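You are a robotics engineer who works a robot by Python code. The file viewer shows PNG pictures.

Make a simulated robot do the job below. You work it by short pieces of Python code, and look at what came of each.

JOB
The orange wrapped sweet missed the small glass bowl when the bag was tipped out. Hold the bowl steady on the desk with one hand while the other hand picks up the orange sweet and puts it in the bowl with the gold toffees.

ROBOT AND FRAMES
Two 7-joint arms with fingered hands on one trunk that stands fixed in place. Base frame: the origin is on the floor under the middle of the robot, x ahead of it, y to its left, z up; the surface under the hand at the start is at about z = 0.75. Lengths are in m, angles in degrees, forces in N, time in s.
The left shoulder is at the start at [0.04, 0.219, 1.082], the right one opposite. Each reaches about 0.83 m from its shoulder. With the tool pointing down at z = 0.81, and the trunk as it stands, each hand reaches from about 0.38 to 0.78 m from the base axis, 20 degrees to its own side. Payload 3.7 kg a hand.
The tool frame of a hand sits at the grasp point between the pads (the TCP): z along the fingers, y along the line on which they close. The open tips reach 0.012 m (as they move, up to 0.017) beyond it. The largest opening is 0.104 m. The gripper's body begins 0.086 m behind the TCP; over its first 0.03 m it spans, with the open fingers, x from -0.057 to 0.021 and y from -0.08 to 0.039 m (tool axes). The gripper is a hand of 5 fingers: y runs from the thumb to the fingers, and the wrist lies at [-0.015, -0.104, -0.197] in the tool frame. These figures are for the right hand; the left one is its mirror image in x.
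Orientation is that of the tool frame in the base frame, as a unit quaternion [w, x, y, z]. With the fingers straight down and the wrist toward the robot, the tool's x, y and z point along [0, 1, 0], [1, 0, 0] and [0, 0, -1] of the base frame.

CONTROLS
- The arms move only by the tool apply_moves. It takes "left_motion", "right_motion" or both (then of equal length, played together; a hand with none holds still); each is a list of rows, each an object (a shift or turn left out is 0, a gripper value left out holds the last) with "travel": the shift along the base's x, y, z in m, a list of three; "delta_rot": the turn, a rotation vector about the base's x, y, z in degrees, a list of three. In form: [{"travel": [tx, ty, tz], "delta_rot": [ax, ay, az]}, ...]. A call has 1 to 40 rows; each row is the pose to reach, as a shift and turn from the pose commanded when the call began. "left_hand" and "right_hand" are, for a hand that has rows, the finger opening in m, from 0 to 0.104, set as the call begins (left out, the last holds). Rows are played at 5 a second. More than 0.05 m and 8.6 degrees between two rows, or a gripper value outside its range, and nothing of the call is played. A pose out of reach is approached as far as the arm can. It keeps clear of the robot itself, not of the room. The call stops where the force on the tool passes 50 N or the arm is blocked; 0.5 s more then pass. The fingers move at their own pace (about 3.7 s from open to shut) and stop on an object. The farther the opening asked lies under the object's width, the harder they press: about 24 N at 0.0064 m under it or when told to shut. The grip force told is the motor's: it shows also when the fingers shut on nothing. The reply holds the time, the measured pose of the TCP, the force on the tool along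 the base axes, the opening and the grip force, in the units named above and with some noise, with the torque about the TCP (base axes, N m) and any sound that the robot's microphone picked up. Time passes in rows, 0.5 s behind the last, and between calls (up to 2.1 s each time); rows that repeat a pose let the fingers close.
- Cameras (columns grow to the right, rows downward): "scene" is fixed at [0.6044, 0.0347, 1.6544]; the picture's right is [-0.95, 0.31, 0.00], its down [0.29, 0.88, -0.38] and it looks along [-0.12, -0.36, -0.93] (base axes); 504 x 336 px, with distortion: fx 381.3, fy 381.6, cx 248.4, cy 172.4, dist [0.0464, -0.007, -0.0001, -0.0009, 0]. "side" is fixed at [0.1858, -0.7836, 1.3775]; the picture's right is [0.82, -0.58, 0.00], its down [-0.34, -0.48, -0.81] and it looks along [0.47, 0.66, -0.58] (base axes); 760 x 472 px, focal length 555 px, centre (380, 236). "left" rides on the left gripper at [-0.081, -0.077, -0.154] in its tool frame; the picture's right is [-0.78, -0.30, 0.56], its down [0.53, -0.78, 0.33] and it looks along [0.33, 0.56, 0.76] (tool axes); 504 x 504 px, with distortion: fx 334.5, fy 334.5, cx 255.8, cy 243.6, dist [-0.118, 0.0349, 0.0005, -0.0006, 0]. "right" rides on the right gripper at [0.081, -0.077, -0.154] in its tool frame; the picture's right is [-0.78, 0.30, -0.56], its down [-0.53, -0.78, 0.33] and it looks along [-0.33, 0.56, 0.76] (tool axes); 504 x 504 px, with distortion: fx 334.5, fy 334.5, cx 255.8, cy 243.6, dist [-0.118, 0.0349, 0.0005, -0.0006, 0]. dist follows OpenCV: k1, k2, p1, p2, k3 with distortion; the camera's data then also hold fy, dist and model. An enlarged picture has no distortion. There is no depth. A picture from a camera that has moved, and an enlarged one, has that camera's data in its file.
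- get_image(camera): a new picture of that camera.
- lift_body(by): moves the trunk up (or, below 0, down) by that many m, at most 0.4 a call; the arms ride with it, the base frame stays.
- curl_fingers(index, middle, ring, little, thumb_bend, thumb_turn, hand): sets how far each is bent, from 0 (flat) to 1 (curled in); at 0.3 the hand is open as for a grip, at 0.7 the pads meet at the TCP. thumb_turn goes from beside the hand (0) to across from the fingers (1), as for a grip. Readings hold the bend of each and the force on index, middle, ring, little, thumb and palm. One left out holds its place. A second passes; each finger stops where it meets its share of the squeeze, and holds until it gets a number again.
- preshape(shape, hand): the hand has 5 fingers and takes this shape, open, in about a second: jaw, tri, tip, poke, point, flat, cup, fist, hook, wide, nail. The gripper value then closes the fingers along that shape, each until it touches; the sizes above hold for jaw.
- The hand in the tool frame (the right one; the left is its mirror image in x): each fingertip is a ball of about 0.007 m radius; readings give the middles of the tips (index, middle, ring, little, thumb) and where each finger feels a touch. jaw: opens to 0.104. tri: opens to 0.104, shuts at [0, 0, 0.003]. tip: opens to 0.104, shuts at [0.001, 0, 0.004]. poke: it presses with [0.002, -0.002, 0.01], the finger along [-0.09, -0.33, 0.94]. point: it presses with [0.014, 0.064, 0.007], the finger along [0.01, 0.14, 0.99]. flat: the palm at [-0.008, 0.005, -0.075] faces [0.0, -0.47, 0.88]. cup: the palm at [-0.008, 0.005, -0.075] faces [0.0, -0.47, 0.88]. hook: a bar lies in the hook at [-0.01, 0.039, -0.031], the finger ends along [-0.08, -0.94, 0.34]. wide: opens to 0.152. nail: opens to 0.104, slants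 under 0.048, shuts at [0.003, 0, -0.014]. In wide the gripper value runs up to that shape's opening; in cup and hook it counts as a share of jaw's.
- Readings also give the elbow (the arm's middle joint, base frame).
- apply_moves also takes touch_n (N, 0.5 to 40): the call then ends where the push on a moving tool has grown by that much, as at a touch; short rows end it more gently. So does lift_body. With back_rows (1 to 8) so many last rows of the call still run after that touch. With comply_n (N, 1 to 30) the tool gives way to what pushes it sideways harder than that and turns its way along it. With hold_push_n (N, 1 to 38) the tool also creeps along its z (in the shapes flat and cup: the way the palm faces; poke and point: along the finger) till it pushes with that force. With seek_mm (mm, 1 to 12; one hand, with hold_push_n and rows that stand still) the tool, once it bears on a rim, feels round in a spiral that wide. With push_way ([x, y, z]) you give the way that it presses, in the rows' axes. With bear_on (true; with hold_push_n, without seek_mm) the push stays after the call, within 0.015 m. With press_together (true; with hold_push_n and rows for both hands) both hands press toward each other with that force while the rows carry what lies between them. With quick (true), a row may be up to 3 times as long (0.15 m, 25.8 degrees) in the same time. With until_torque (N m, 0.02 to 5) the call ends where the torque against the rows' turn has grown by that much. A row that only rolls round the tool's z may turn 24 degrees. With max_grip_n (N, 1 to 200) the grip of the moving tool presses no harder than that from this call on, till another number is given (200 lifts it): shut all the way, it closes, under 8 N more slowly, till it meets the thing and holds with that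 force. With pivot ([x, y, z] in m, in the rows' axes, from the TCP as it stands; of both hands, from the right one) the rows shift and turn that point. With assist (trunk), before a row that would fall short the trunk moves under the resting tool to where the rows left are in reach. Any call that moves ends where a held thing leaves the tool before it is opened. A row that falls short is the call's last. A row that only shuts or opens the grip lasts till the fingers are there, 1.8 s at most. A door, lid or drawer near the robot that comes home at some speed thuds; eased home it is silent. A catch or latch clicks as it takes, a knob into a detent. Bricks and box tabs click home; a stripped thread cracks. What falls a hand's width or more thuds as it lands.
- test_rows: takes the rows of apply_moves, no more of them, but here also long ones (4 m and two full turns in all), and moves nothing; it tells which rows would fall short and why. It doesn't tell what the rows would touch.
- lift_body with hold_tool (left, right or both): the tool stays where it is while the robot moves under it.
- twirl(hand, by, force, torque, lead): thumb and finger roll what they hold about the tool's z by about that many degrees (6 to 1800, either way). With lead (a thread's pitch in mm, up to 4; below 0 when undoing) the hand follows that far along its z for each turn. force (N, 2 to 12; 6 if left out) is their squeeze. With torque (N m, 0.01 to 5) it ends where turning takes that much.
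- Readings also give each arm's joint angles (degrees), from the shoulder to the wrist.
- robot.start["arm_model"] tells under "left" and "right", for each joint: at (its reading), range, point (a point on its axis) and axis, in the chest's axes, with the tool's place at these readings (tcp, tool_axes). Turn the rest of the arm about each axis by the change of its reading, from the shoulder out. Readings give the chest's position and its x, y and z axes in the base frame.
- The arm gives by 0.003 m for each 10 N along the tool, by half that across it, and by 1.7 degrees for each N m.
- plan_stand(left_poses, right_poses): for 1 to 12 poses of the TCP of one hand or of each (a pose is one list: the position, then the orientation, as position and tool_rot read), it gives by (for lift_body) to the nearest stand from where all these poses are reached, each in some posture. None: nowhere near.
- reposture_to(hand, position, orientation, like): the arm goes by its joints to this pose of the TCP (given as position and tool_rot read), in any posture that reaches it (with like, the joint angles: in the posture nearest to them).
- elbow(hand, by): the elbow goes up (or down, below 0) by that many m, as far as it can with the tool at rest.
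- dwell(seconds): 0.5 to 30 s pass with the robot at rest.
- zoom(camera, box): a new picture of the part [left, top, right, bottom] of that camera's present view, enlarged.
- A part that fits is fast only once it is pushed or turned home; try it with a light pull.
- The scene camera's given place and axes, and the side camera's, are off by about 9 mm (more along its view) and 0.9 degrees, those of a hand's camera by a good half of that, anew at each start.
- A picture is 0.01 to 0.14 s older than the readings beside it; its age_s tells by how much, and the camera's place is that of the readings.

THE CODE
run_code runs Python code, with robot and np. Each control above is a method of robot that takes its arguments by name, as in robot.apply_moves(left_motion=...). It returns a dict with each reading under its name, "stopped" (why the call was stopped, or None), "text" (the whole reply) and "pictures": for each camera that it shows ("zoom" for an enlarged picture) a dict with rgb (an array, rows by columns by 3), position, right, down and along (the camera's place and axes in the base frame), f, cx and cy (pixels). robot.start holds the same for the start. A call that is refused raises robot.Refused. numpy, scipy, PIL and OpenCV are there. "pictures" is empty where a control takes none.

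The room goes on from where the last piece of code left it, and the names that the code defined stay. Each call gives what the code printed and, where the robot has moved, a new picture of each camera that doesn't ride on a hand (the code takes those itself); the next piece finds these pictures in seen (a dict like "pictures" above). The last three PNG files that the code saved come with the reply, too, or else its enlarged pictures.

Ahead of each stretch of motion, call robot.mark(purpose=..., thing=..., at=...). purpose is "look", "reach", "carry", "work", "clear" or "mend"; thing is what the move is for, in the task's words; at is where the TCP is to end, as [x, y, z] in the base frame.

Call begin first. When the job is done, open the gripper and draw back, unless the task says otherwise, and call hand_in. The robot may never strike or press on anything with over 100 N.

Request:
begin()

```text
The code runs in /workdir/runs/start0.
clock: 0.0
left_position: [0.5221, -0.006, 1.0791]
left_tool_rot: [-0.001, 0.707, 0.707, 0.001]
left_ft_force: [-0.6, 0.0, 0.1]
left_torque: [0.01, -0.02, 0.01]
left_opening: 0.1034
left_grasp_force: 0.0
left_shape: jaw
left_bend: [0.3, 0.3, 0.3, 0.3, 0.3, 0.97]
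left_finger forces: [0.0, 0.1, 0.0, 0.1, 0.1, 0.0]
left_fingertips: [[-0.0056, 0.0585, 0.0023], [0.011, 0.0591, 0.0041], [0.0277, 0.0599, -0.0005], [0.0425, 0.0572, -0.0193], [0.0004, -0.0592, 0.0017]]
left_joint angles: [97.7, 10.3, -62.6, 86.3, 58.4, -106.9, 64.1]
left_elbow: [0.352, 0.2577, 1.1327]
right_position: [0.3095, -0.3835, 1.0825]
right_tool_rot: [-0.001, 0.707, 0.707, -0.001]
right_ft_force: [0.9, 0.4, 0.8]
right_torque: [-0.02, 0.02, 0.01]
right_opening: 0.104
right_grasp_force: 0.0
right_shape: jaw
right_bend: [0.3, 0.3, 0.3, 0.3, 0.3, 0.97]
right_finger forces: [0.0, 0.0, 0.0, 0.1, 0.1, 0.1]
right_fingertips: [[0.006, 0.0577, 0.0027], [-0.0109, 0.0591, 0.004], [-0.0281, 0.0589, -0.0002], [-0.0435, 0.0564, -0.0179], [-0.0003, -0.0591, 0.0017]]
right_joint angles: [56.0, 107.9, -16.7, 126.1, 105.5, -82.7, 29.5]
right_elbow: [-0.0263, -0.5227, 1.1473]
trunk travel left (down, up): [-0.319, 0.152]
chest position: [0.0008, -0.0027, 1.081]
chest axes: [[1.0, 0.0002, -0.0008], [-0.0002, 1.0, 0.0019], [0.0008, -0.0019, 1.0]]
at 0 s; pictures: scene, side
```

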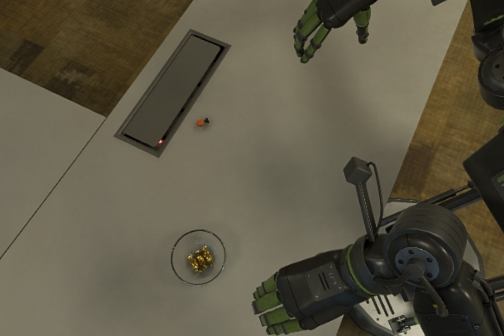

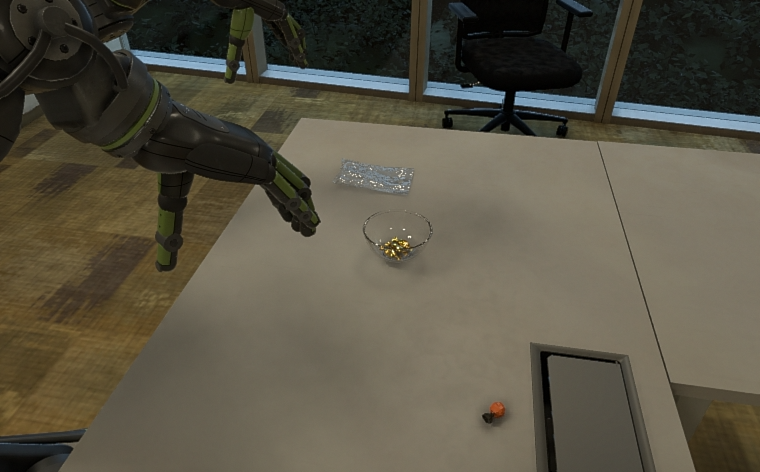

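```python
import numpy as np, json
from PIL import Image
print(robot.start.keys())
for k,p in robot.start['pictures'].items():
    print(k,{a:b for a,b in p.items() if a!='rgb'})
print(robot.start['arm_model'])
Z={}
for name,cam,box in [('s_sw','scene',[172,102,232,142]),('d_sw','side',[455,382,535,442]),('s_b','scene',[159,217,239,297]),('d_b','side',[348,188,448,288])]:
    r=robot.zoom(camera=cam,box=box)
    Z[name]=r['pictures']['zoom']
    print(name,Z[name]['rgb'].shape,{a:b for a,b in Z[name].items() if a!='rgb'})
for n in ['s_sw','d_sw']:
    Image.fromarray(Z[n]['rgb']).save(n+'.png')
```

```text
dict_keys(['stopped', 'text', 'clock', 'left_position', 'left_tool_rot', 'left_ft_force', 'left_torque', 'left_opening', 'left_grasp_force', 'left_shape', 'left_bend', 'left_finger forces', 'left_fingertips', 'left_joint angles', 'left_elbow', 'right_position', 'right_tool_rot', 'right_ft_force', 'right_torque', 'right_opening', 'right_grasp_force', 'right_shape', 'right_bend', 'right_finger forces', 'right_fingertips', 'right_joint angles', 'right_elbow', 'trunk travel left (down, up)', 'chest position', 'chest axes', 'pictures', 'arm_model'])
scene {'position': array([0.6044, 0.0347, 1.6544]), 'right': array([-0.9504,  0.3111,  0.    ]), 'down': array([ 0.2881,  0.8801, -0.3774]), 'along': array([-0.1174, -0.3587, -0.926 ]), 'f': 381.3, 'cx': 248.4, 'cy': 172.4, 'fy': 381.6, 'dist': array([ 0.0464, -0.007 , -0.0001, -0.0009,  0.    ]), 'model': 'radial', 'age_s': 0.047}
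right {'position': array([ 0.2312, -0.3019,  1.2373]), 'right': array([ 0.2961, -0.7758,  0.5573]), 'down': array([-0.7768, -0.5351, -0.3322]), 'along': array([ 0.5559, -0.3345, -0.761 ]), 'f': 334.5, 'cx': 255.8, 'cy': 243.6, 'fy': 334.5, 'dist': array([-0.118 ,  0.0349,  0.0005, -0.0006,  0.    ]), 'model': 'radial', 'age_s': 0.039}
left {'position': array([ 0.4458, -0.0873,  1.2334]), 'right': array([-0.295 , -0.7759, -0.5576]), 'down': array([-0.7778,  0.5338, -0.3315]), 'along': array([ 0.5549,  0.3359, -0.7611]), 'f': 334.5, 'cx': 255.8, 'cy': 243.6, 'fy': 334.5, 'dist': array([-0.118 ,  0.0349,  0.0005, -0.0006,  0.    ]), 'model': 'radial', 'age_s': 0.042}
side {'position': array([ 0.1858, -0.7836,  1.3775]), 'right': array([ 0.8167, -0.577 ,  0.    ]), 'down': array([-0.3374, -0.4775, -0.8113]), 'along': array([ 0.4681,  0.6626, -0.5847]), 'f': 554.8, 'cx': 380.0, 'cy': 236.0, 'age_s': 0.04}
{'left': {'at': [97.7, 10.3, -62.63, 86.3, 58.4, -106.91, 64.12], 'range': [[-66.0, 170.0], [-23.0, 147.0], [-147.0, 147.0], [2.0, 144.0], [-164.0, 164.0], [-115.0, 115.0], [-172.0, 172.0]], 'point': [[0.0391, 0.1526, 0.0003], [0.0391, 0.2212, 0.0002], [0.1319, 0.2382, 0.0128], [0.3503, 0.2605, 0.0517], [0.3844, 0.1847, 0.0993], [0.4159, 0.0135, 0.1961], [0.449, 0.0134, 0.1522]], 'axis': [[0.0, -1.0, 0.0019], [-0.1347, 0.0019, 0.9909], [-0.9749, -0.179, -0.1322], [0.2011, -0.454, -0.868], [-0.1581, 0.8595, -0.4861], [-0.7181, -0.438, -0.5408], [-0.6025, 0.0022, 0.7981]], 'slides': [False, False, False, False, False, False, False], 'tcp': [0.5205, -0.002, -0.001], 'tool_axes': [[-0.0001, 1.0, -0.0028], [1.0, 0.0001, 0.0008], [0.0008, -0.0028, -1.0]]}, 'right': {'at': [56.0, 107.94, -16.7, 126.09, 105.54, -82.67, 29.5], 'range': [[-66.0, 170.0], [-23.0, 147.0], [-147.0, 147.0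], [2.0, 144.0], [-164.0, 164.0], [-115.0, 115.0], [-172.0, 172.0]], 'point': [[0.0391, -0.1486, 0.0009], [0.0391, -0.2171, 0.001], [0.0148, -0.3076, 0.0176], [-0.0267, -0.5205, 0.069], [0.0499, -0.4911, 0.1184], [0.2024, -0.3936, 0.2013], [0.2356, -0.3937, 0.1574]], 'axis': [[0.0, -1.0, 0.0019], [-0.5585, -0.0015, -0.8295], [-0.2555, -0.951, 0.1738], [-0.5954, 0.2965, 0.7467], [0.7661, 0.4896, 0.4164], [0.3928, -0.8694, 0.2996], [0.6024, -0.0029, -0.7982]], 'slides': [False, False, False, False, False, False, False], 'tcp': [0.307, -0.3793, 0.0041], 'tool_axes': [[0.0002, 1.0, -0.0035], [1.0, -0.0002, 0.0007], [0.0007, -0.0035, -1.0]]}}
s_sw (332, 504, 3) {'position': array([0.6044, 0.0347, 1.6544]), 'right': array([-0.9504,  0.3111,  0.    ]), 'down': array([ 0.2881,  0.8801, -0.3774]), 'along': array([-0.1174, -0.3587, -0.926 ]), 'f': 3169.7, 'cx': 636.7, 'cy': 583.3, 'age_s': 0.047}
d_sw (472, 760, 3) {'position': array([ 0.1858, -0.7836,  1.3775]), 'right': array([ 0.8167, -0.577 ,  0.    ]), 'down': array([-0.3374, -0.4775, -0.8113]), 'along': array([ 0.4681,  0.6626, -0.5847]), 'f': 4364.8, 'cx': -524.7, 'cy': -1148.5, 'age_s': 0.04}
s_b (332, 504, 3) {'position': array([0.6044, 0.0347, 1.6544]), 'right': array([-0.9504,  0.3111,  0.    ]), 'down': array([ 0.2881,  0.8801, -0.3774]), 'along': array([-0.1174, -0.3587, -0.926 ]), 'f': 1591.4, 'cx': 457.1, 'cy': -185.5, 'age_s': 0.047}
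d_b (472, 760, 3) {'position': array([ 0.1858, -0.7836,  1.3775]), 'right': array([ 0.8167, -0.577 ,  0.    ]), 'down': array([-0.3374, -0.4775, -0.8113]), 'along': array([ 0.4681,  0.6626, -0.5847]), 'f': 2618.9, 'cx': 295.0, 'cy': 226.6, 'age_s': 0.04}
at 0 s; pictures: s_sw.png, d_sw.png
```

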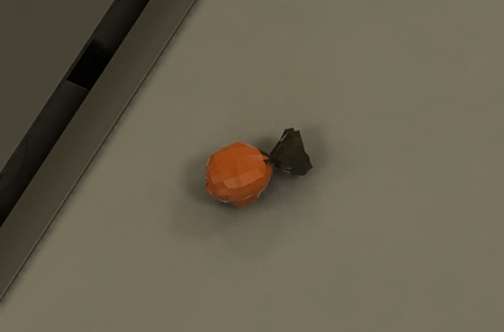

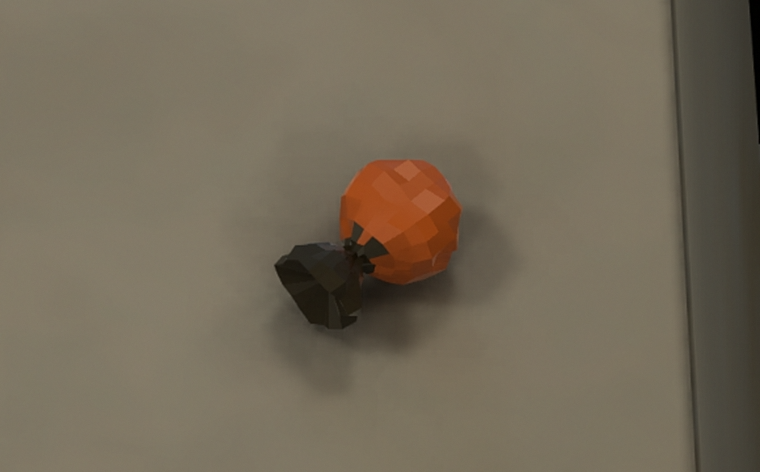

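```python
for n in ['s_b','d_b']:
    Image.fromarray(Z[n]['rgb']).resize((Z[n]['rgb'].shape[1]*2,Z[n]['rgb'].shape[0]*2),Image.LANCZOS).save(n+'.png')
Image.fromarray(np.hstack([robot.start['pictures']['left']['rgb'],robot.start['pictures']['right']['rgb']])).save('h.png')
```

```text
at 0 s; pictures: s_b.png, d_b.png, h.png
```

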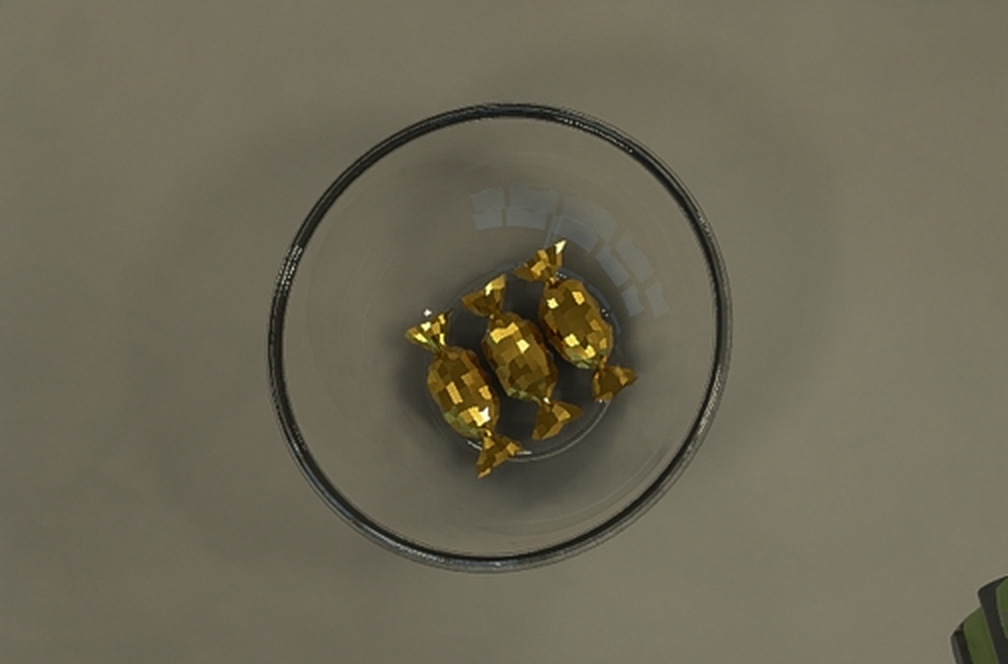

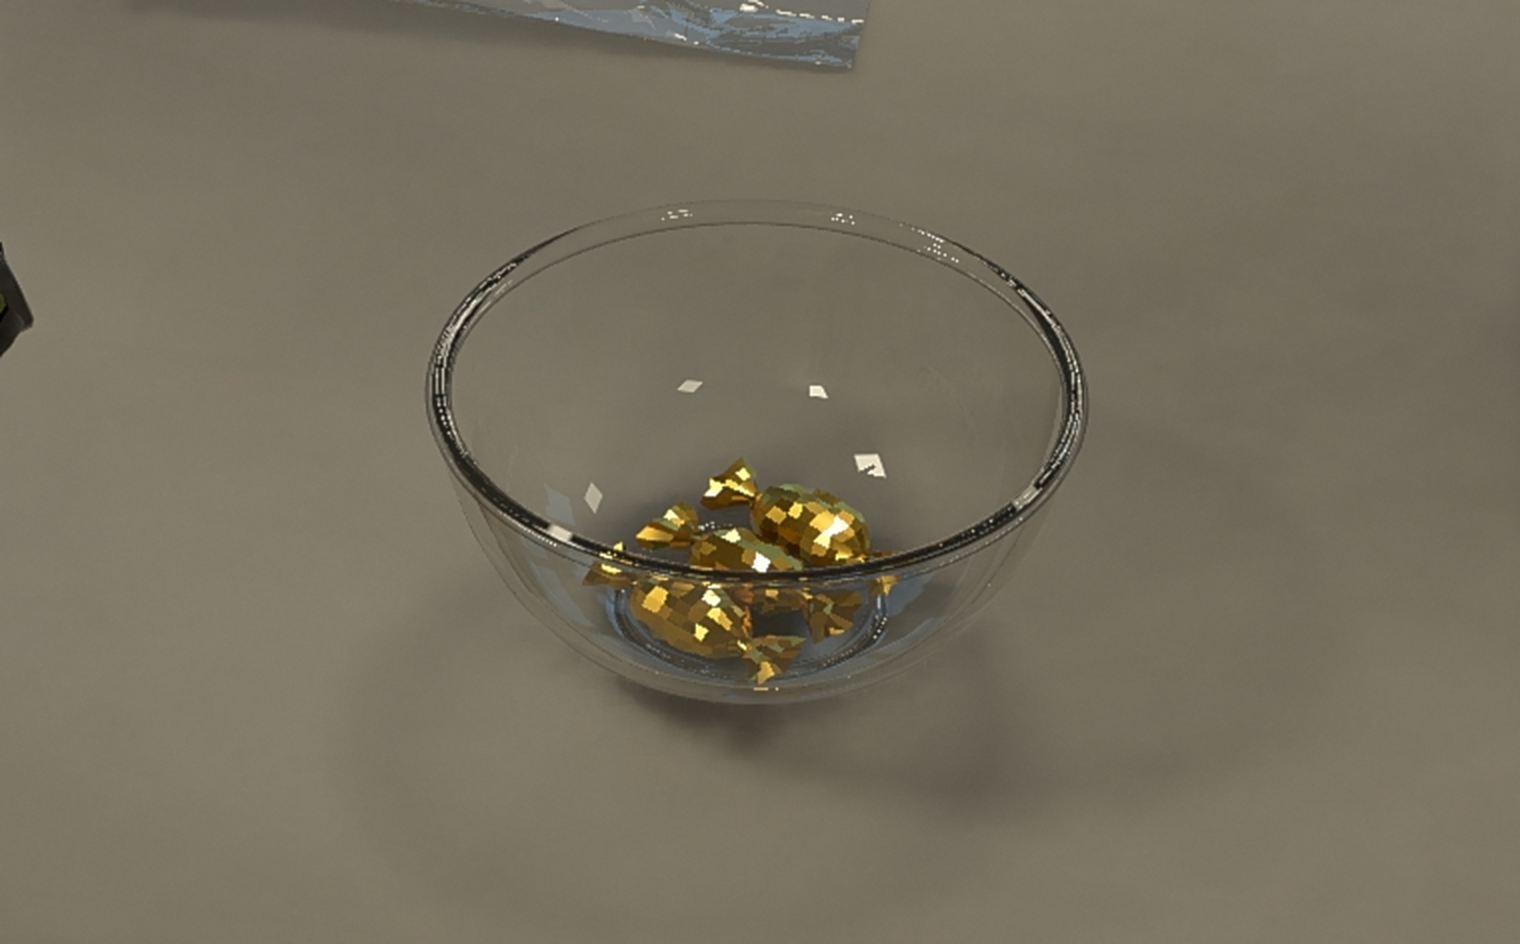

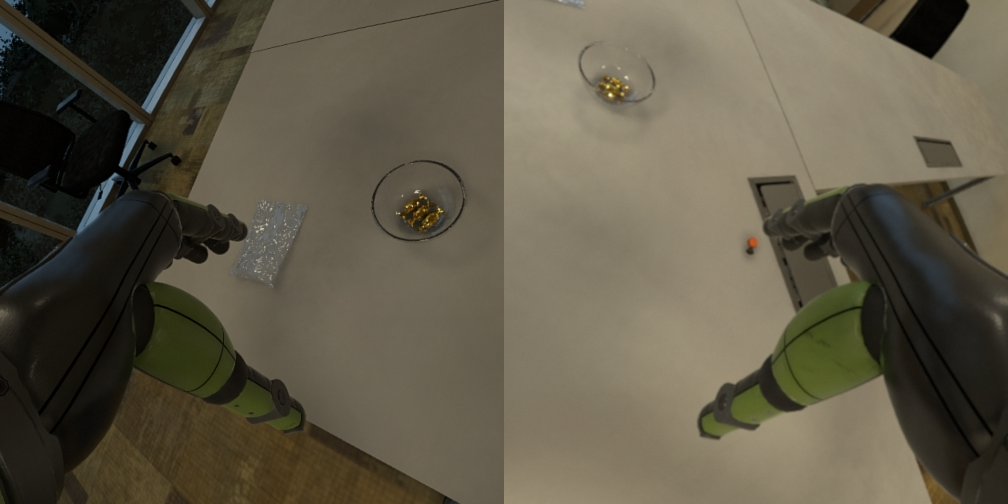

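```python
for name,cam,box in [('l_b','left',[360,140,480,260]),('r_b','right',[63,22,163,122]),('r_sw','right',[217,215,277,275])]:
    r=robot.zoom(camera=cam,box=box)
    Z[name]=r['pictures']['zoom']
    print(name,Z[name]['rgb'].shape,{a:b for a,b in Z[name].items() if a!='rgb'})
    Image.fromarray(Z[name]['rgb']).resize((1008,1008),Image.LANCZOS).save(name+'.png')
```

```text
l_b (504, 504, 3) {'position': array([ 0.4458, -0.0873,  1.2334]), 'right': array([-0.295 , -0.7759, -0.5576]), 'down': array([-0.7778,  0.5338, -0.3315]), 'along': array([ 0.5549,  0.3359, -0.7611]), 'f': 1264.1, 'cx': -398.7, 'cy': 428.1, 'age_s': 0.042}
r_b (504, 504, 3) {'position': array([ 0.2312, -0.3019,  1.2373]), 'right': array([ 0.2961, -0.7758,  0.5573]), 'down': array([-0.7768, -0.5351, -0.3322]), 'along': array([ 0.5559, -0.3345, -0.761 ]), 'f': 1454.3, 'cx': 912.9, 'cy': 1045.8, 'age_s': 0.039}
r_sw (504, 504, 3) {'position': array([ 0.2312, -0.3019,  1.2373]), 'right': array([ 0.2961, -0.7758,  0.5573]), 'down': array([-0.7768, -0.5351, -0.3322]), 'along': array([ 0.5559, -0.3345, -0.761 ]), 'f': 2804.3, 'cx': 326.1, 'cy': 239.9, 'age_s': 0.039}
at 0 s; pictures: l_b.png, r_b.png, r_sw.png
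```

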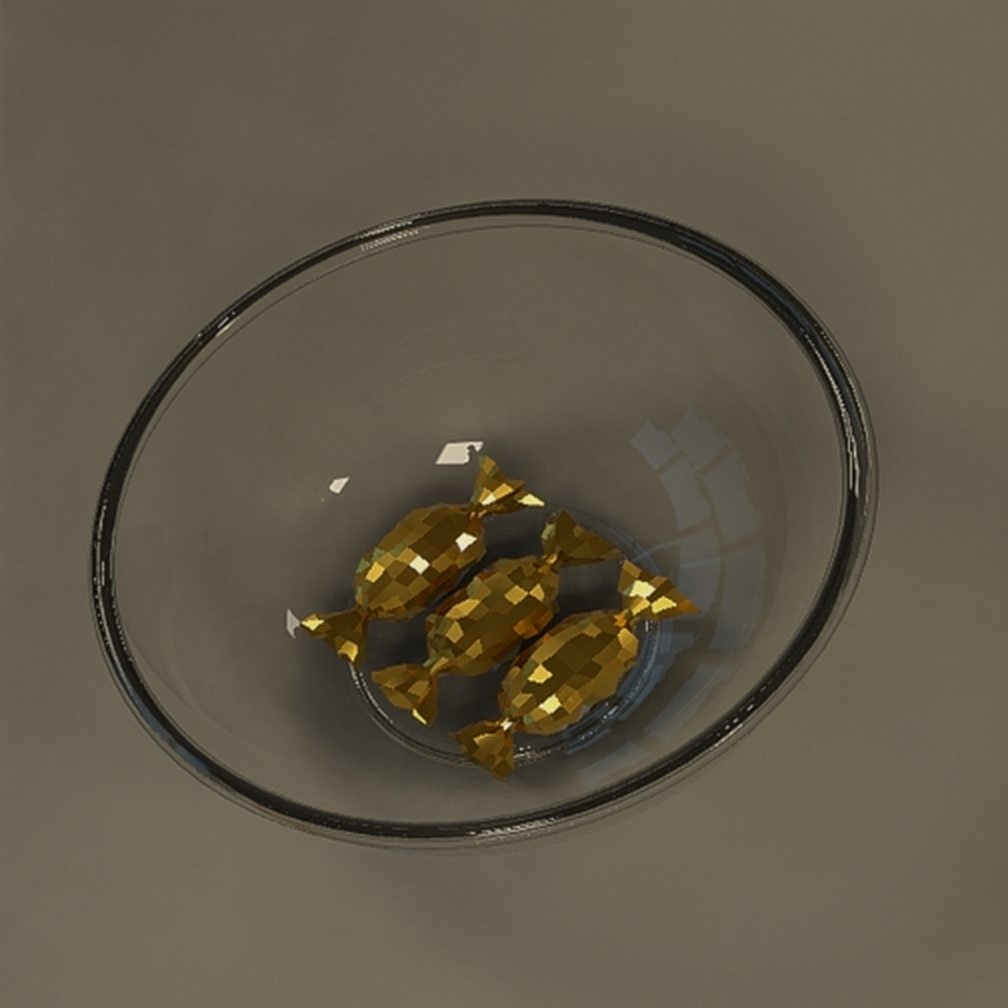

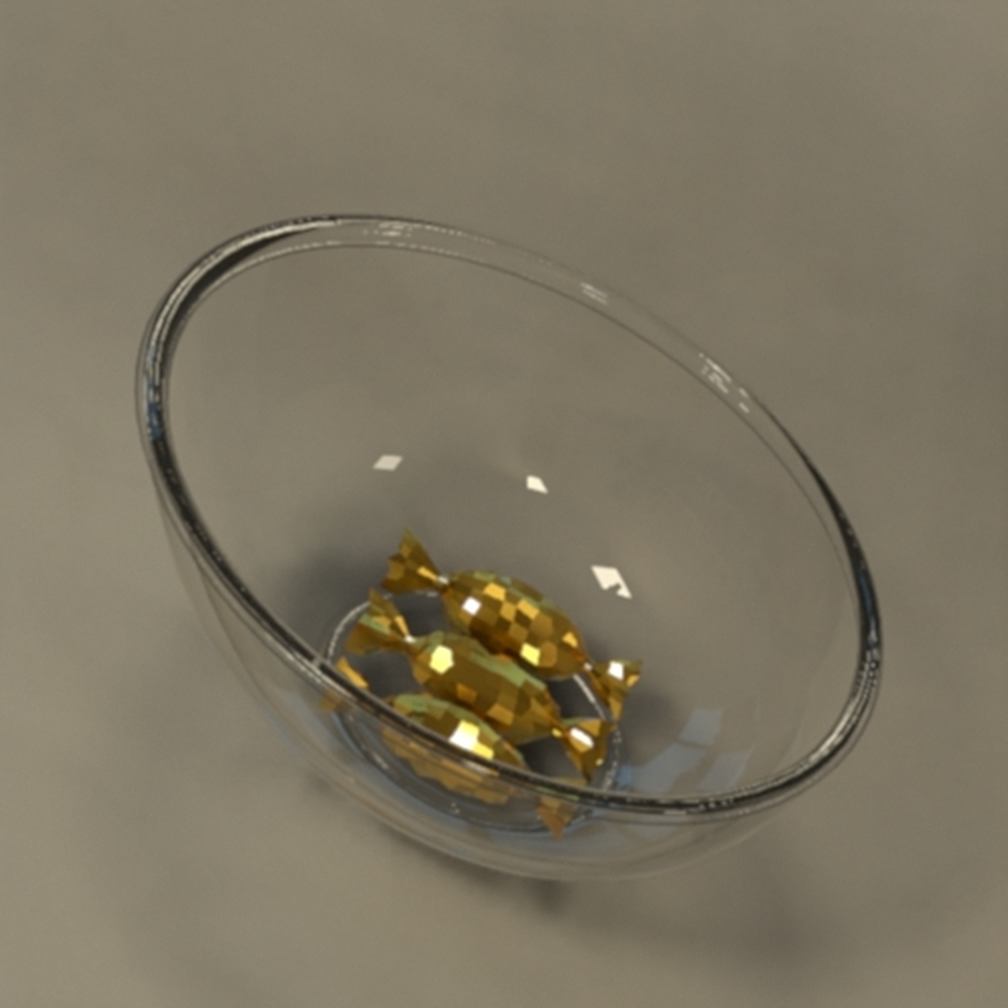

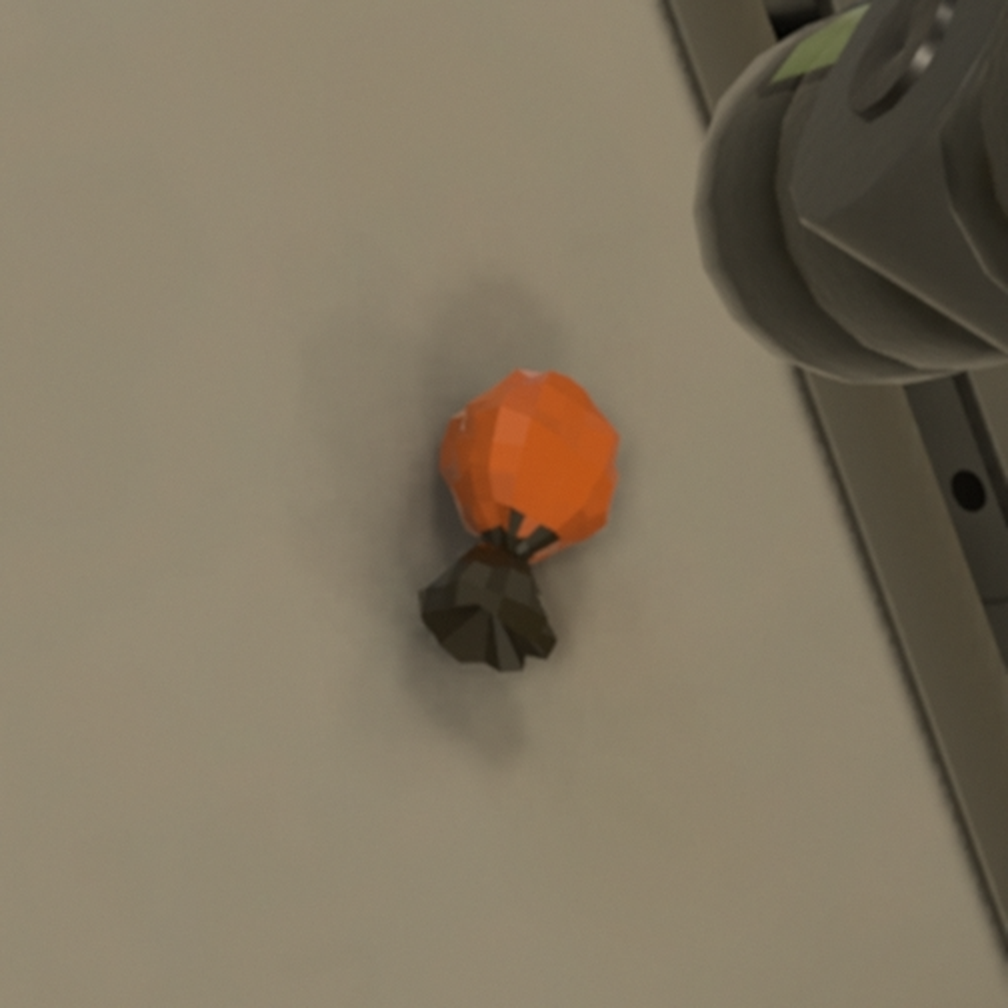

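```python
from scipy.optimize import least_squares
import cv2
def ray(p,u,v):
    if 'dist' in p:
        K=np.array([[p['f'],0,p['cx']],[0,p.get('fy',p['f']),p['cy']],[0,0,1.]])
        x,y=cv2.undistortPoints(np.array([[[u,v]]],float),K,np.array(p['dist']))[0,0]
    else:
        x=(u-p['cx'])/p['f'];y=(v-p['cy'])/p['f']
    d=x*np.array(p['right'])+y*np.array(p['down'])+np.array(p['along'])
    return np.array(p['position']),d/np.linalg.norm(d)
def proj(p,X):
    X=np.atleast_2d(X)-np.array(p['position'])
    c=np.stack([X@p['right'],X@p['down'],X@p['along']],1)
    if 'dist' in p:
        K=np.array([[p['f'],0,p['cx']],[0,p.get('fy',p['f']),p['cy']],[0,0,1.]])
        return cv2.projectPoints(c,np.zeros(3),np.zeros(3),K,np.array(p['dist']))[0][:,0]
    return np.stack([p['f']*c[:,0]/c[:,2]+p['cx'],p['f']*c[:,1]/c[:,2]+p['cy']],1)
def tri(rs):
    A=np.zeros((3,3));b=np.zeros(3)
    for o,d in rs:
        M=np.eye(3)-np.outer(d,d);A+=M;b+=M@o
    X=np.linalg.solve(A,b)
    return X,[round(float(np.linalg.norm(np.cross(X-o,d))),4) for o,d in rs]
def onz(r,z):
    o,d=r;return o+d*(z-o[2])/d[2]
np.set_printoptions(precision=4,suppress=True)
rs=[ray(Z['s_sw'],238,175),ray(Z['d_sw'],400,221),ray(Z['r_sw'],265,231)]
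print('ball',tri(rs),[onz(r,.761) for r in rs])
rs=[ray(Z['s_sw'],293,152),ray(Z['d_sw'],320,284),ray(Z['r_sw'],244,305)]
print('tail',tri(rs),[onz(r,.761) for r in rs])
rs=[ray(Z['s_b'],260,179),ray(Z['d_b'],374,283),ray(Z['l_b'],246,308),ray(Z['r_b'],242,343)]
print('toffee',tri(rs),[onz(r,.765) for r in rs])
rim={'s_b':[(267,345),(510,100),(734,335),(490,574),(335,173),(668,173),(660,508),(335,505)],
'd_b':[(424,395),(760,198),(1089,400),(760,585),(550,240),(960,240),(520,533),(990,535)],
'l_b':[(86,580),(540,198),(879,470),(430,845),(200,328),(780,280),(760,732),(200,778)],
'r_b':[(136,390),(350,212),(882,640),(690,815),(600,282),(800,445),(300,668),(200,258)]}
def fitrim(rim,Zs=Z):
    def res(x):
        out=[]
        for n,pts in rim.items():
            for u,v in pts:
                P=onz(ray(Zs[n],u/2,v/2),x[2]); out.append(np.linalg.norm(P[:2]-x[:2])-x[3])
        return out
    s=least_squares(res,[.65,-.1,.81,.06]);return s.x,np.std(s.fun)
print(fitrim(rim))
for n in rim:
    for z in (.80,.81):
        P=np.array([onz(ray(Z[n],u/2,v/2),z) for u,v in rim[n]])
        s=least_squares(lambda x:np.linalg.norm(P[:,:2]-x[:2],axis=1)-x[2],[.65,-.1,.06])
        print(n,z,s.x,np.std(s.fun).round(4))
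S=robot.start['pictures']
print('desk edge',[onz(ray(S['side'],*uv),.75) for uv in [(301,118),(60,470),(598,141),(670,382)]])
print('desk edge',[onz(ray(S['scene'],*uv),.75) for uv in [(467,0),(388,198)]])
print('bag',[onz(ray(S['side'],*uv),.75) for uv in [(342,160),(415,168),(410,194),(334,183)]])
print('flap',[onz(ray(S['scene'],*uv),.75) for uv in [(190,29),(231,45),(160,157),(114,137)]])
```

```text
ball (array([ 0.5733, -0.4943,  0.759 ]), [0.0079, 0.0065, 0.0032]) [array([ 0.5688, -0.4858,  0.761 ]), array([ 0.579 , -0.4967,  0.761 ]), array([ 0.5717, -0.4968,  0.761 ])]
tail (array([ 0.5537, -0.4961,  0.7595]), [0.0072, 0.006, 0.0031]) [array([ 0.5497, -0.4885,  0.761 ]), array([ 0.5592, -0.498 ,  0.761 ]), array([ 0.5523, -0.4986,  0.761 ])]
toffee (array([ 0.6684, -0.1413,  0.7665]), [0.0072, 0.0082, 0.0037, 0.0055]) [array([ 0.6626, -0.1372,  0.765 ]), array([ 0.6796, -0.1378,  0.765 ]), array([ 0.6668, -0.1384,  0.765 ]), array([ 0.6689, -0.1466,  0.765 ])]
(array([ 0.6676, -0.141 ,  0.812 ,  0.0614]), np.float64(0.005186294987626127))
s_b 0.8 [ 0.6634 -0.1389  0.0621] 0.0009
s_b 0.81 [ 0.6627 -0.1369  0.0614] 0.0009
d_b 0.8 [ 0.6875 -0.1287  0.0645] 0.0007
d_b 0.81 [ 0.6788 -0.14    0.0634] 0.0007
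l_b 0.8 [ 0.6708 -0.1396  0.0617] 0.0006
l_b 0.81 [ 0.6656 -0.1384  0.0602] 0.0006
r_b 0.8 [ 0.678  -0.1434  0.0633] 0.0004
r_b 0.81 [ 0.6678 -0.147   0.0618] 0.0004
desk edge [array([0.8307, 0.5049, 0.75  ]), array([ 0.0875, -0.2461,  0.75  ]), array([ 1.3778, -0.0549,  0.75  ]), array([ 0.8196, -0.5986,  0.75  ])]
desk edge [array([-0.3238, -0.6484,  0.75  ]), array([ 0.1819, -0.1428,  0.75  ])]
bag [array([0.7932, 0.2334, 0.75  ]), array([0.9112, 0.1018, 0.75  ]), array([0.8307, 0.0169, 0.75  ]), array([0.721 , 0.1518, 0.75  ])]
flap [array([ 0.5117, -0.8108,  0.75  ]), array([ 0.4123, -0.7165,  0.75  ]), array([ 0.6944, -0.428 ,  0.75  ]), array([ 0.7959, -0.5221,  0.75  ])]
at 0 s; pictures: none, as the robot has not moved
```

```python
from scipy.spatial.transform import Rotation as Rot, Slerp
def q2R(q): return Rot.from_quat([q[1],q[2],q[3],q[0]])
def R2q(R):
    q=R.as_quat();return [float(q[3]),float(q[0]),float(q[1]),float(q[2])]
def RL(a,t):
    a,t=np.radians([a,t]);z=np.array([np.cos(t)*np.cos(a),np.cos(t)*np.sin(a),-np.sin(t)]);y=np.array([-np.sin(a),np.cos(a),0])
    return Rot.from_matrix(np.stack([np.cross(y,z),y,z],1))
def RR(psi,tilt,pitch=0):
    p=np.radians(psi);y=np.array([np.cos(p),np.sin(p),0]);z=np.array([0,0,-1.]);x=np.cross(y,z)
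    t=np.radians(tilt);z2=z*np.cos(t)-x*np.sin(t)
    R=Rot.from_matrix(np.stack([np.cross(y,z2),y,z2],1))
    return Rot.from_rotvec(-x*np.radians(pitch))*R
cmd={h:(np.array(robot.start[h+'_position']),q2R(robot.start[h+'_tool_rot'])) for h in('left','right')}
def row(h,P,R):
    p0,R0=cmd[h]
    return {'travel':[float(v) for v in np.array(P)-p0],'delta_rot':[float(v) for v in (R*R0.inv()).as_rotvec(degrees=True)]}
B=np.array([0.667,-0.141,0.80]);SW=np.array([0.572,-0.496,0.761])
for a,t in [(-70,25),(-80,25),(-60,25)]:
    R=RL(a,t);z=R.as_matrix()[:,2]
    r=robot.test_rows(left_motion=[row('left',B-0.06*z+[0,0,.03],R),row('left',B,R)])
    print(a,t,r['text'])
for psi,t in [(65,15),(70,15),(75,20),(80,25),(60,10),(90,30),(55,0)]:
    R=RR(psi,t)
    r=robot.test_rows(right_motion=[row('right',SW+[0,0,.06],R),row('right',SW+[0,0,.005],R),row('right',SW+[0,0.05,.12],R),row('right',B+[0,0,.08],RR(85,15)),row('right',B,RR(85,15))])
    print(psi,t,r['text'])
# bowl profile overlay
def overlay(p,pts,name,s=2,col=(255,0,0)):
    im=cv2.resize(p['rgb'],None,fx=s,fy=s,interpolation=cv2.INTER_CUBIC)
    for u,v in proj(p,pts): cv2.circle(im,(int(round(u*s)),int(round(v*s))),1,col,-1)
    Image.fromarray(im).save(name)
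th=np.linspace(0,2*np.pi,120)
def circ(c,r,z): return np.stack([c[0]+r*np.cos(th),c[1]+r*np.sin(th),z+0*th],1)
c=[0.6678,-0.147]
overlay(Z['r_b'],np.vstack([circ(c,r,z) for r,z in [(0.0615,.81),(0.058,.80),(0.054,.79),(0.049,.78),(0.042,.77),(0.027,.752)]]),'o.png')
```

```text
-70 25 every row is in reach
left fingertips at the last pose, as now bent (base frame): [[0.723, -0.125, 0.805], [0.721, -0.119, 0.789], [0.719, -0.108, 0.775], [0.708, -0.087, 0.77], [0.611, -0.162, 0.8]]
-80 25 every row is in reach
left fingertips at the last pose, as now bent (base frame): [[0.724, -0.135, 0.805], [0.724, -0.129, 0.789], [0.723, -0.118, 0.775], [0.716, -0.095, 0.77], [0.608, -0.152, 0.8]]
-60 25 every row is in reach
left fingertips at the last pose, as now bent (base frame): [[0.719, -0.115, 0.805], [0.717, -0.11, 0.789], [0.712, -0.1, 0.775], [0.698, -0.081, 0.77], [0.616, -0.171, 0.8]]
65 15 every row is in reach
right fingertips at the last pose, as now bent (base frame): [[0.666, -0.081, 0.798], [0.682, -0.082, 0.801], [0.698, -0.083, 0.809], [0.707, -0.086, 0.832], [0.661, -0.198, 0.8]]
70 15 every row is in reach
right fingertips at the last pose, as now bent (base frame): [[0.666, -0.081, 0.798], [0.682, -0.082, 0.801], [0.698, -0.083, 0.809], [0.707, -0.086, 0.832], [0.661, -0.198, 0.8]]
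75 20 every row is in reach
right fingertips at the last pose, as now bent (base frame): [[0.666, -0.081, 0.798], [0.682, -0.082, 0.801], [0.698, -0.083, 0.809], [0.707, -0.086, 0.832], [0.661, -0.198, 0.8]]
80 25 every row is in reach
right fingertips at the last pose, as now bent (base frame): [[0.666, -0.081, 0.798], [0.682, -0.082, 0.801], [0.698, -0.083, 0.809], [0.707, -0.086, 0.832], [0.661, -0.198, 0.8]]
60 10 every row is in reach
right fingertips at the last pose, as now bent (base frame): [[0.666, -0.081, 0.798], [0.682, -0.082, 0.801], [0.698, -0.083, 0.809], [0.707, -0.086, 0.832], [0.661, -0.198, 0.8]]
90 30 every row is in reach
right fingertips at the last pose, as now bent (base frame): [[0.666, -0.081, 0.798], [0.682, -0.082, 0.801], [0.698, -0.083, 0.809], [0.707, -0.086, 0.832], [0.661, -0.198, 0.8]]
55 0 right hand would fall short: row 2 (row 2: the arm is stretched; short by 0.038 m and 0.0 degrees; another posture of the arm reaches the last pose; with assist the robot looks for a place from which the rows are in reach)
right fingertips at the last pose, as now bent (base frame): [[0.666, -0.081, 0.798], [0.682, -0.082, 0.801], [0.698, -0.083, 0.809], [0.707, -0.086, 0.832], [0.661, -0.198, 0.8]]
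at 0 s; pictures: scene, side, o.png
```

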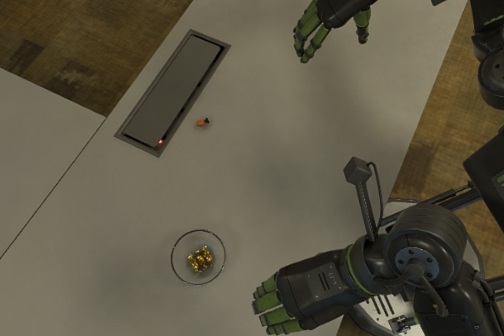

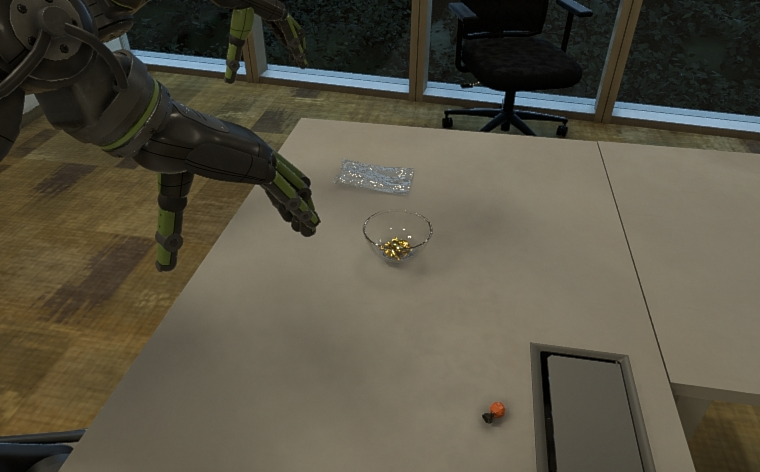

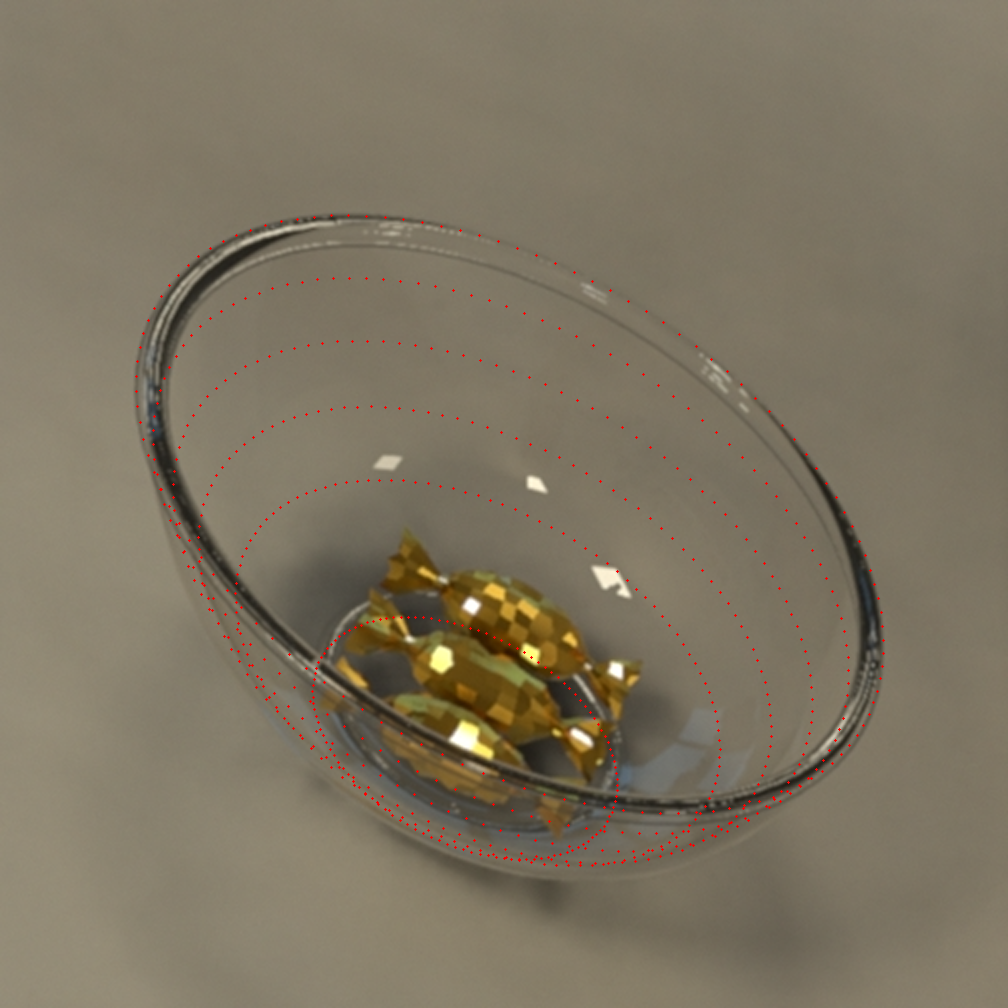

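```python
def ease(n):
    s=np.arange(1,n+1)/n
    return 0.5-0.5*np.cos(np.pi*s)
def bez(pts,s):
    pts=[np.array(p,float) for p in pts]
    while len(pts)>1: pts=[a+(b-a)*s for a,b in zip(pts[:-1],pts[1:])]
    return pts[0]
def path(h,ctrl,R1,n,rot_end=1.0,rot_start=0.0):
    p0,R0=cmd[h];sl=Slerp([0,1],Rot.concatenate([R0,R1]))
    return [(bez([p0]+list(ctrl),s),sl(float(np.clip((s-rot_start)/(rot_end-rot_start),0,1)))) for s in ease(n)]
def chk(h,poses):
    a=[cmd[h]]+poses
    return max(np.linalg.norm(x[0]-y[0]) for x,y in zip(a[:-1],a[1:])),max(np.degrees((x[1]*y[1].inv()).magnitude()) for x,y in zip(a[:-1],a[1:]))
def go(h,poses,**kw):
    r=robot.apply_moves(**{h+'_motion':[row(h,*p) for p in poses]},**kw)
    if r['stopped'] is None: cmd[h]=poses[-1]
    else: cmd[h]=(np.array(r[h+'_position']),q2R(r[h+'_tool_rot']))
    return r
RLg=RL(-70,25);zl=RLg.as_matrix()[:,2]
pre=B-0.07*zl+[0,0,.015]
poses=path('left',[pre-0.05*zl+[0,0,.05],pre],RLg,16)
print(chk('left',poses),pre)
t=robot.test_rows(left_motion=[row('left',*p) for p in poses]);print(t['text'])
if 'every row' in t['text']:
    robot.mark(purpose='reach',thing='small glass bowl',at=B.tolist())
    robot.preshape(shape='wide',hand='left')
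    r=go('left',poses);print(r['text'],r['pictures'].keys())
    L1=robot.get_image(camera='left')['pictures']['left'];rL1=r
    Image.fromarray(L1['rgb']).resize((1008,1008),Image.LANCZOS).save('l1.png')
```

```text
(np.float64(0.02905044702569271), np.float64(6.6172306748535545)) [ 0.6453 -0.0814  0.8446]
every row is in reach
left fingertips at the last pose, as now bent (base frame): [[0.701, -0.065, 0.85], [0.7, -0.059, 0.834], [0.697, -0.049, 0.82], [0.686, -0.028, 0.814], [0.59, -0.102, 0.845]]
clock: 5.0
left_position: [0.6456, -0.0796, 0.8455]
left_tool_rot: [0.44, 0.484, 0.692, -0.307]
left_ft_force: [0.1, -1.1, -0.2]
left_torque: [0.01, -0.05, 0.0]
left_opening: 0.1518
left_grasp_force: 0.0
left_shape: wide
left_bend: [0.14, 0.16, 0.13, 0.0, 0.0, 1.0]
left_finger forces: [0.1, 0.0, 0.1, 0.1, 0.1, 0.0]
left_fingertips: [[-0.0056, 0.0826, -0.0154], [0.0111, 0.083, -0.013], [0.0275, 0.084, -0.017], [0.046, 0.0768, -0.0364], [-0.001, -0.0828, -0.0149]]
left_joint angles: [48.4, 12.3, -55.8, 78.3, 12.3, -34.8, 108.8]
left_elbow: [0.282, 0.2704, 0.8848]
right_position: [0.3096, -0.3834, 1.0822]
right_tool_rot: [-0.002, 0.707, 0.707, 0.0]
right_ft_force: [0.7, -0.4, -0.4]
right_torque: [0.04, 0.03, 0.01]
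right_opening: 0.104
right_grasp_force: 0.1
right_shape: jaw
right_bend: [0.3, 0.3, 0.3, 0.3, 0.3, 0.97]
right_finger forces: [0.0, 0.0, 0.0, 0.0, 0.0, 0.0]
right_fingertips: [[0.006, 0.0577, 0.0027], [-0.0109, 0.0591, 0.004], [-0.0281, 0.0589, -0.0002], [-0.0435, 0.0564, -0.0179], [-0.0003, -0.0591, 0.0017]]
right_joint angles: [56.2, 108.0, -17.1, 126.2, 105.5, -82.5, 29.5]
right_elbow: [-0.0286, -0.5235, 1.1474]
left joints allow a turn about the tool's z of: [90.0, -110.0]
trunk travel left (down, up): [-0.319, 0.152]
chest position: [0.0008, -0.003, 1.0829]
chest axes: [[1.0, 0.0, -0.0008], [0.0, 1.0, 0.0017], [0.0008, -0.0017, 1.0]] dict_keys([])
at 5 s; pictures: scene, side, l1.png
```

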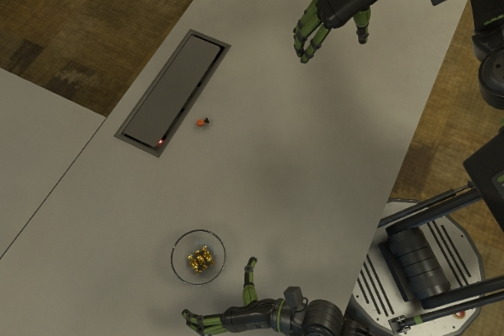

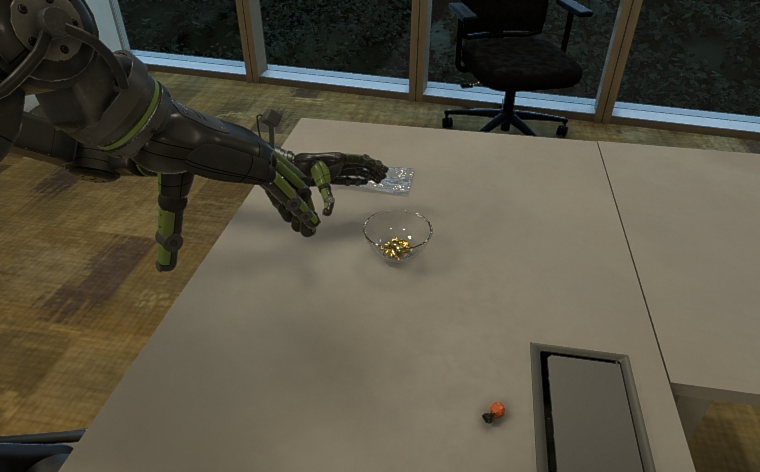

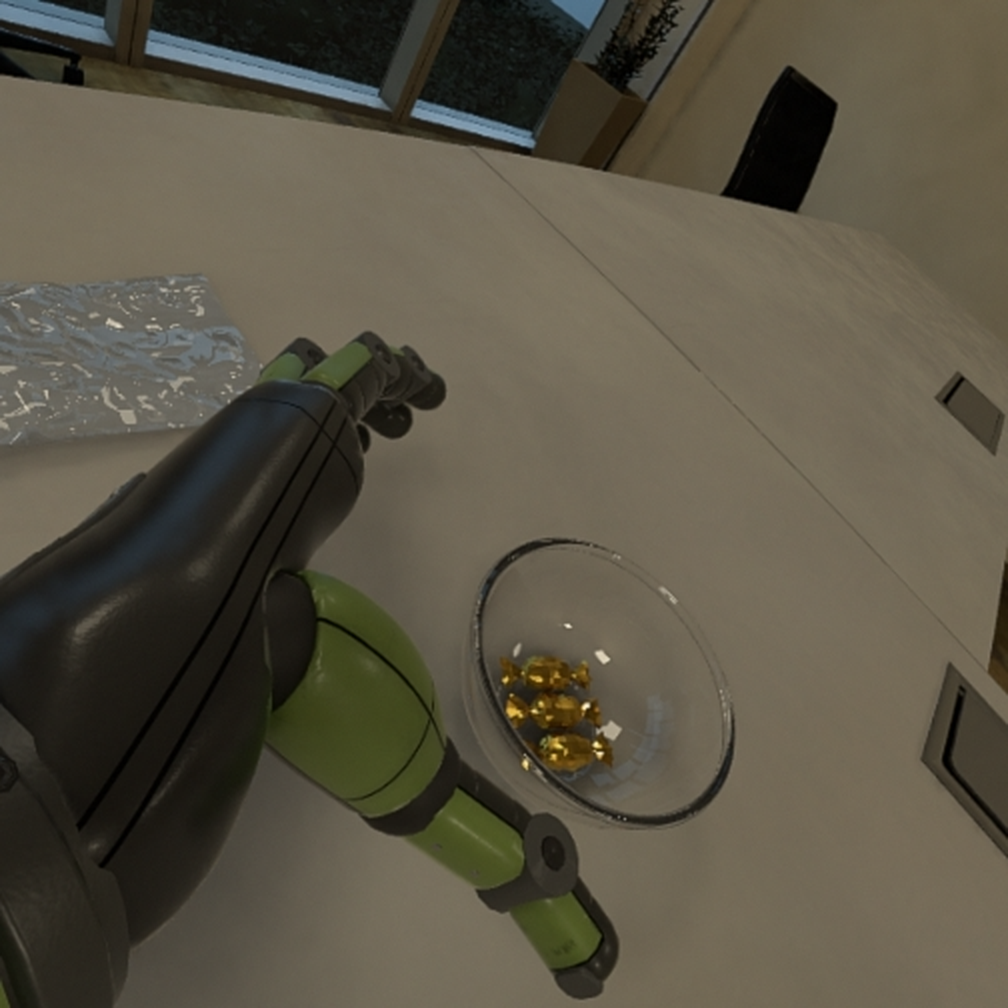

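```python
def zm(name,cam,box,s=2,marks=None):
    r=robot.zoom(camera=cam,box=box);p=r['pictures']['zoom'];Z[name]=p;p['cam']=cam
    im=cv2.resize(p['rgb'],None,fx=s,fy=s,interpolation=cv2.INTER_CUBIC)
    im=(255*(im/255.)**0.7).astype(np.uint8)
    if marks is not None:
        uv=proj(p,marks)*s
        print(name,uv.round(0).tolist())
        for u,v in uv: cv2.circle(im,(int(round(u)),int(round(v))),3,(255,0,0),-1)
    Image.fromarray(im).save(name+'.png');return r
def tips(r,h): return np.array(r[h+'_position'])+q2R(r[h+'_tool_rot']).apply(np.array(r[h+'_fingertips']))
r=zm('l_b2','left',[215,255,385,425]);print(r['text'])
T=tips(rL1,'left')
zm('s_h','scene',[150,222,300,336],marks=T);zm('d_h','side',[300,145,450,270],marks=T)
```

```text
2.81 times; it has an f, cx and cy of its own
s_h [[245.0, 509.0], [260.0, 524.0], [281.0, 553.0], [344.0, 602.0], [636.0, 206.0]]
d_h [[825.0, 236.0], [810.0, 285.0], [778.0, 316.0], [681.0, 328.0], [403.0, 553.0]]
at 5 s; pictures: l_b2.png, s_h.png, d_h.png
```

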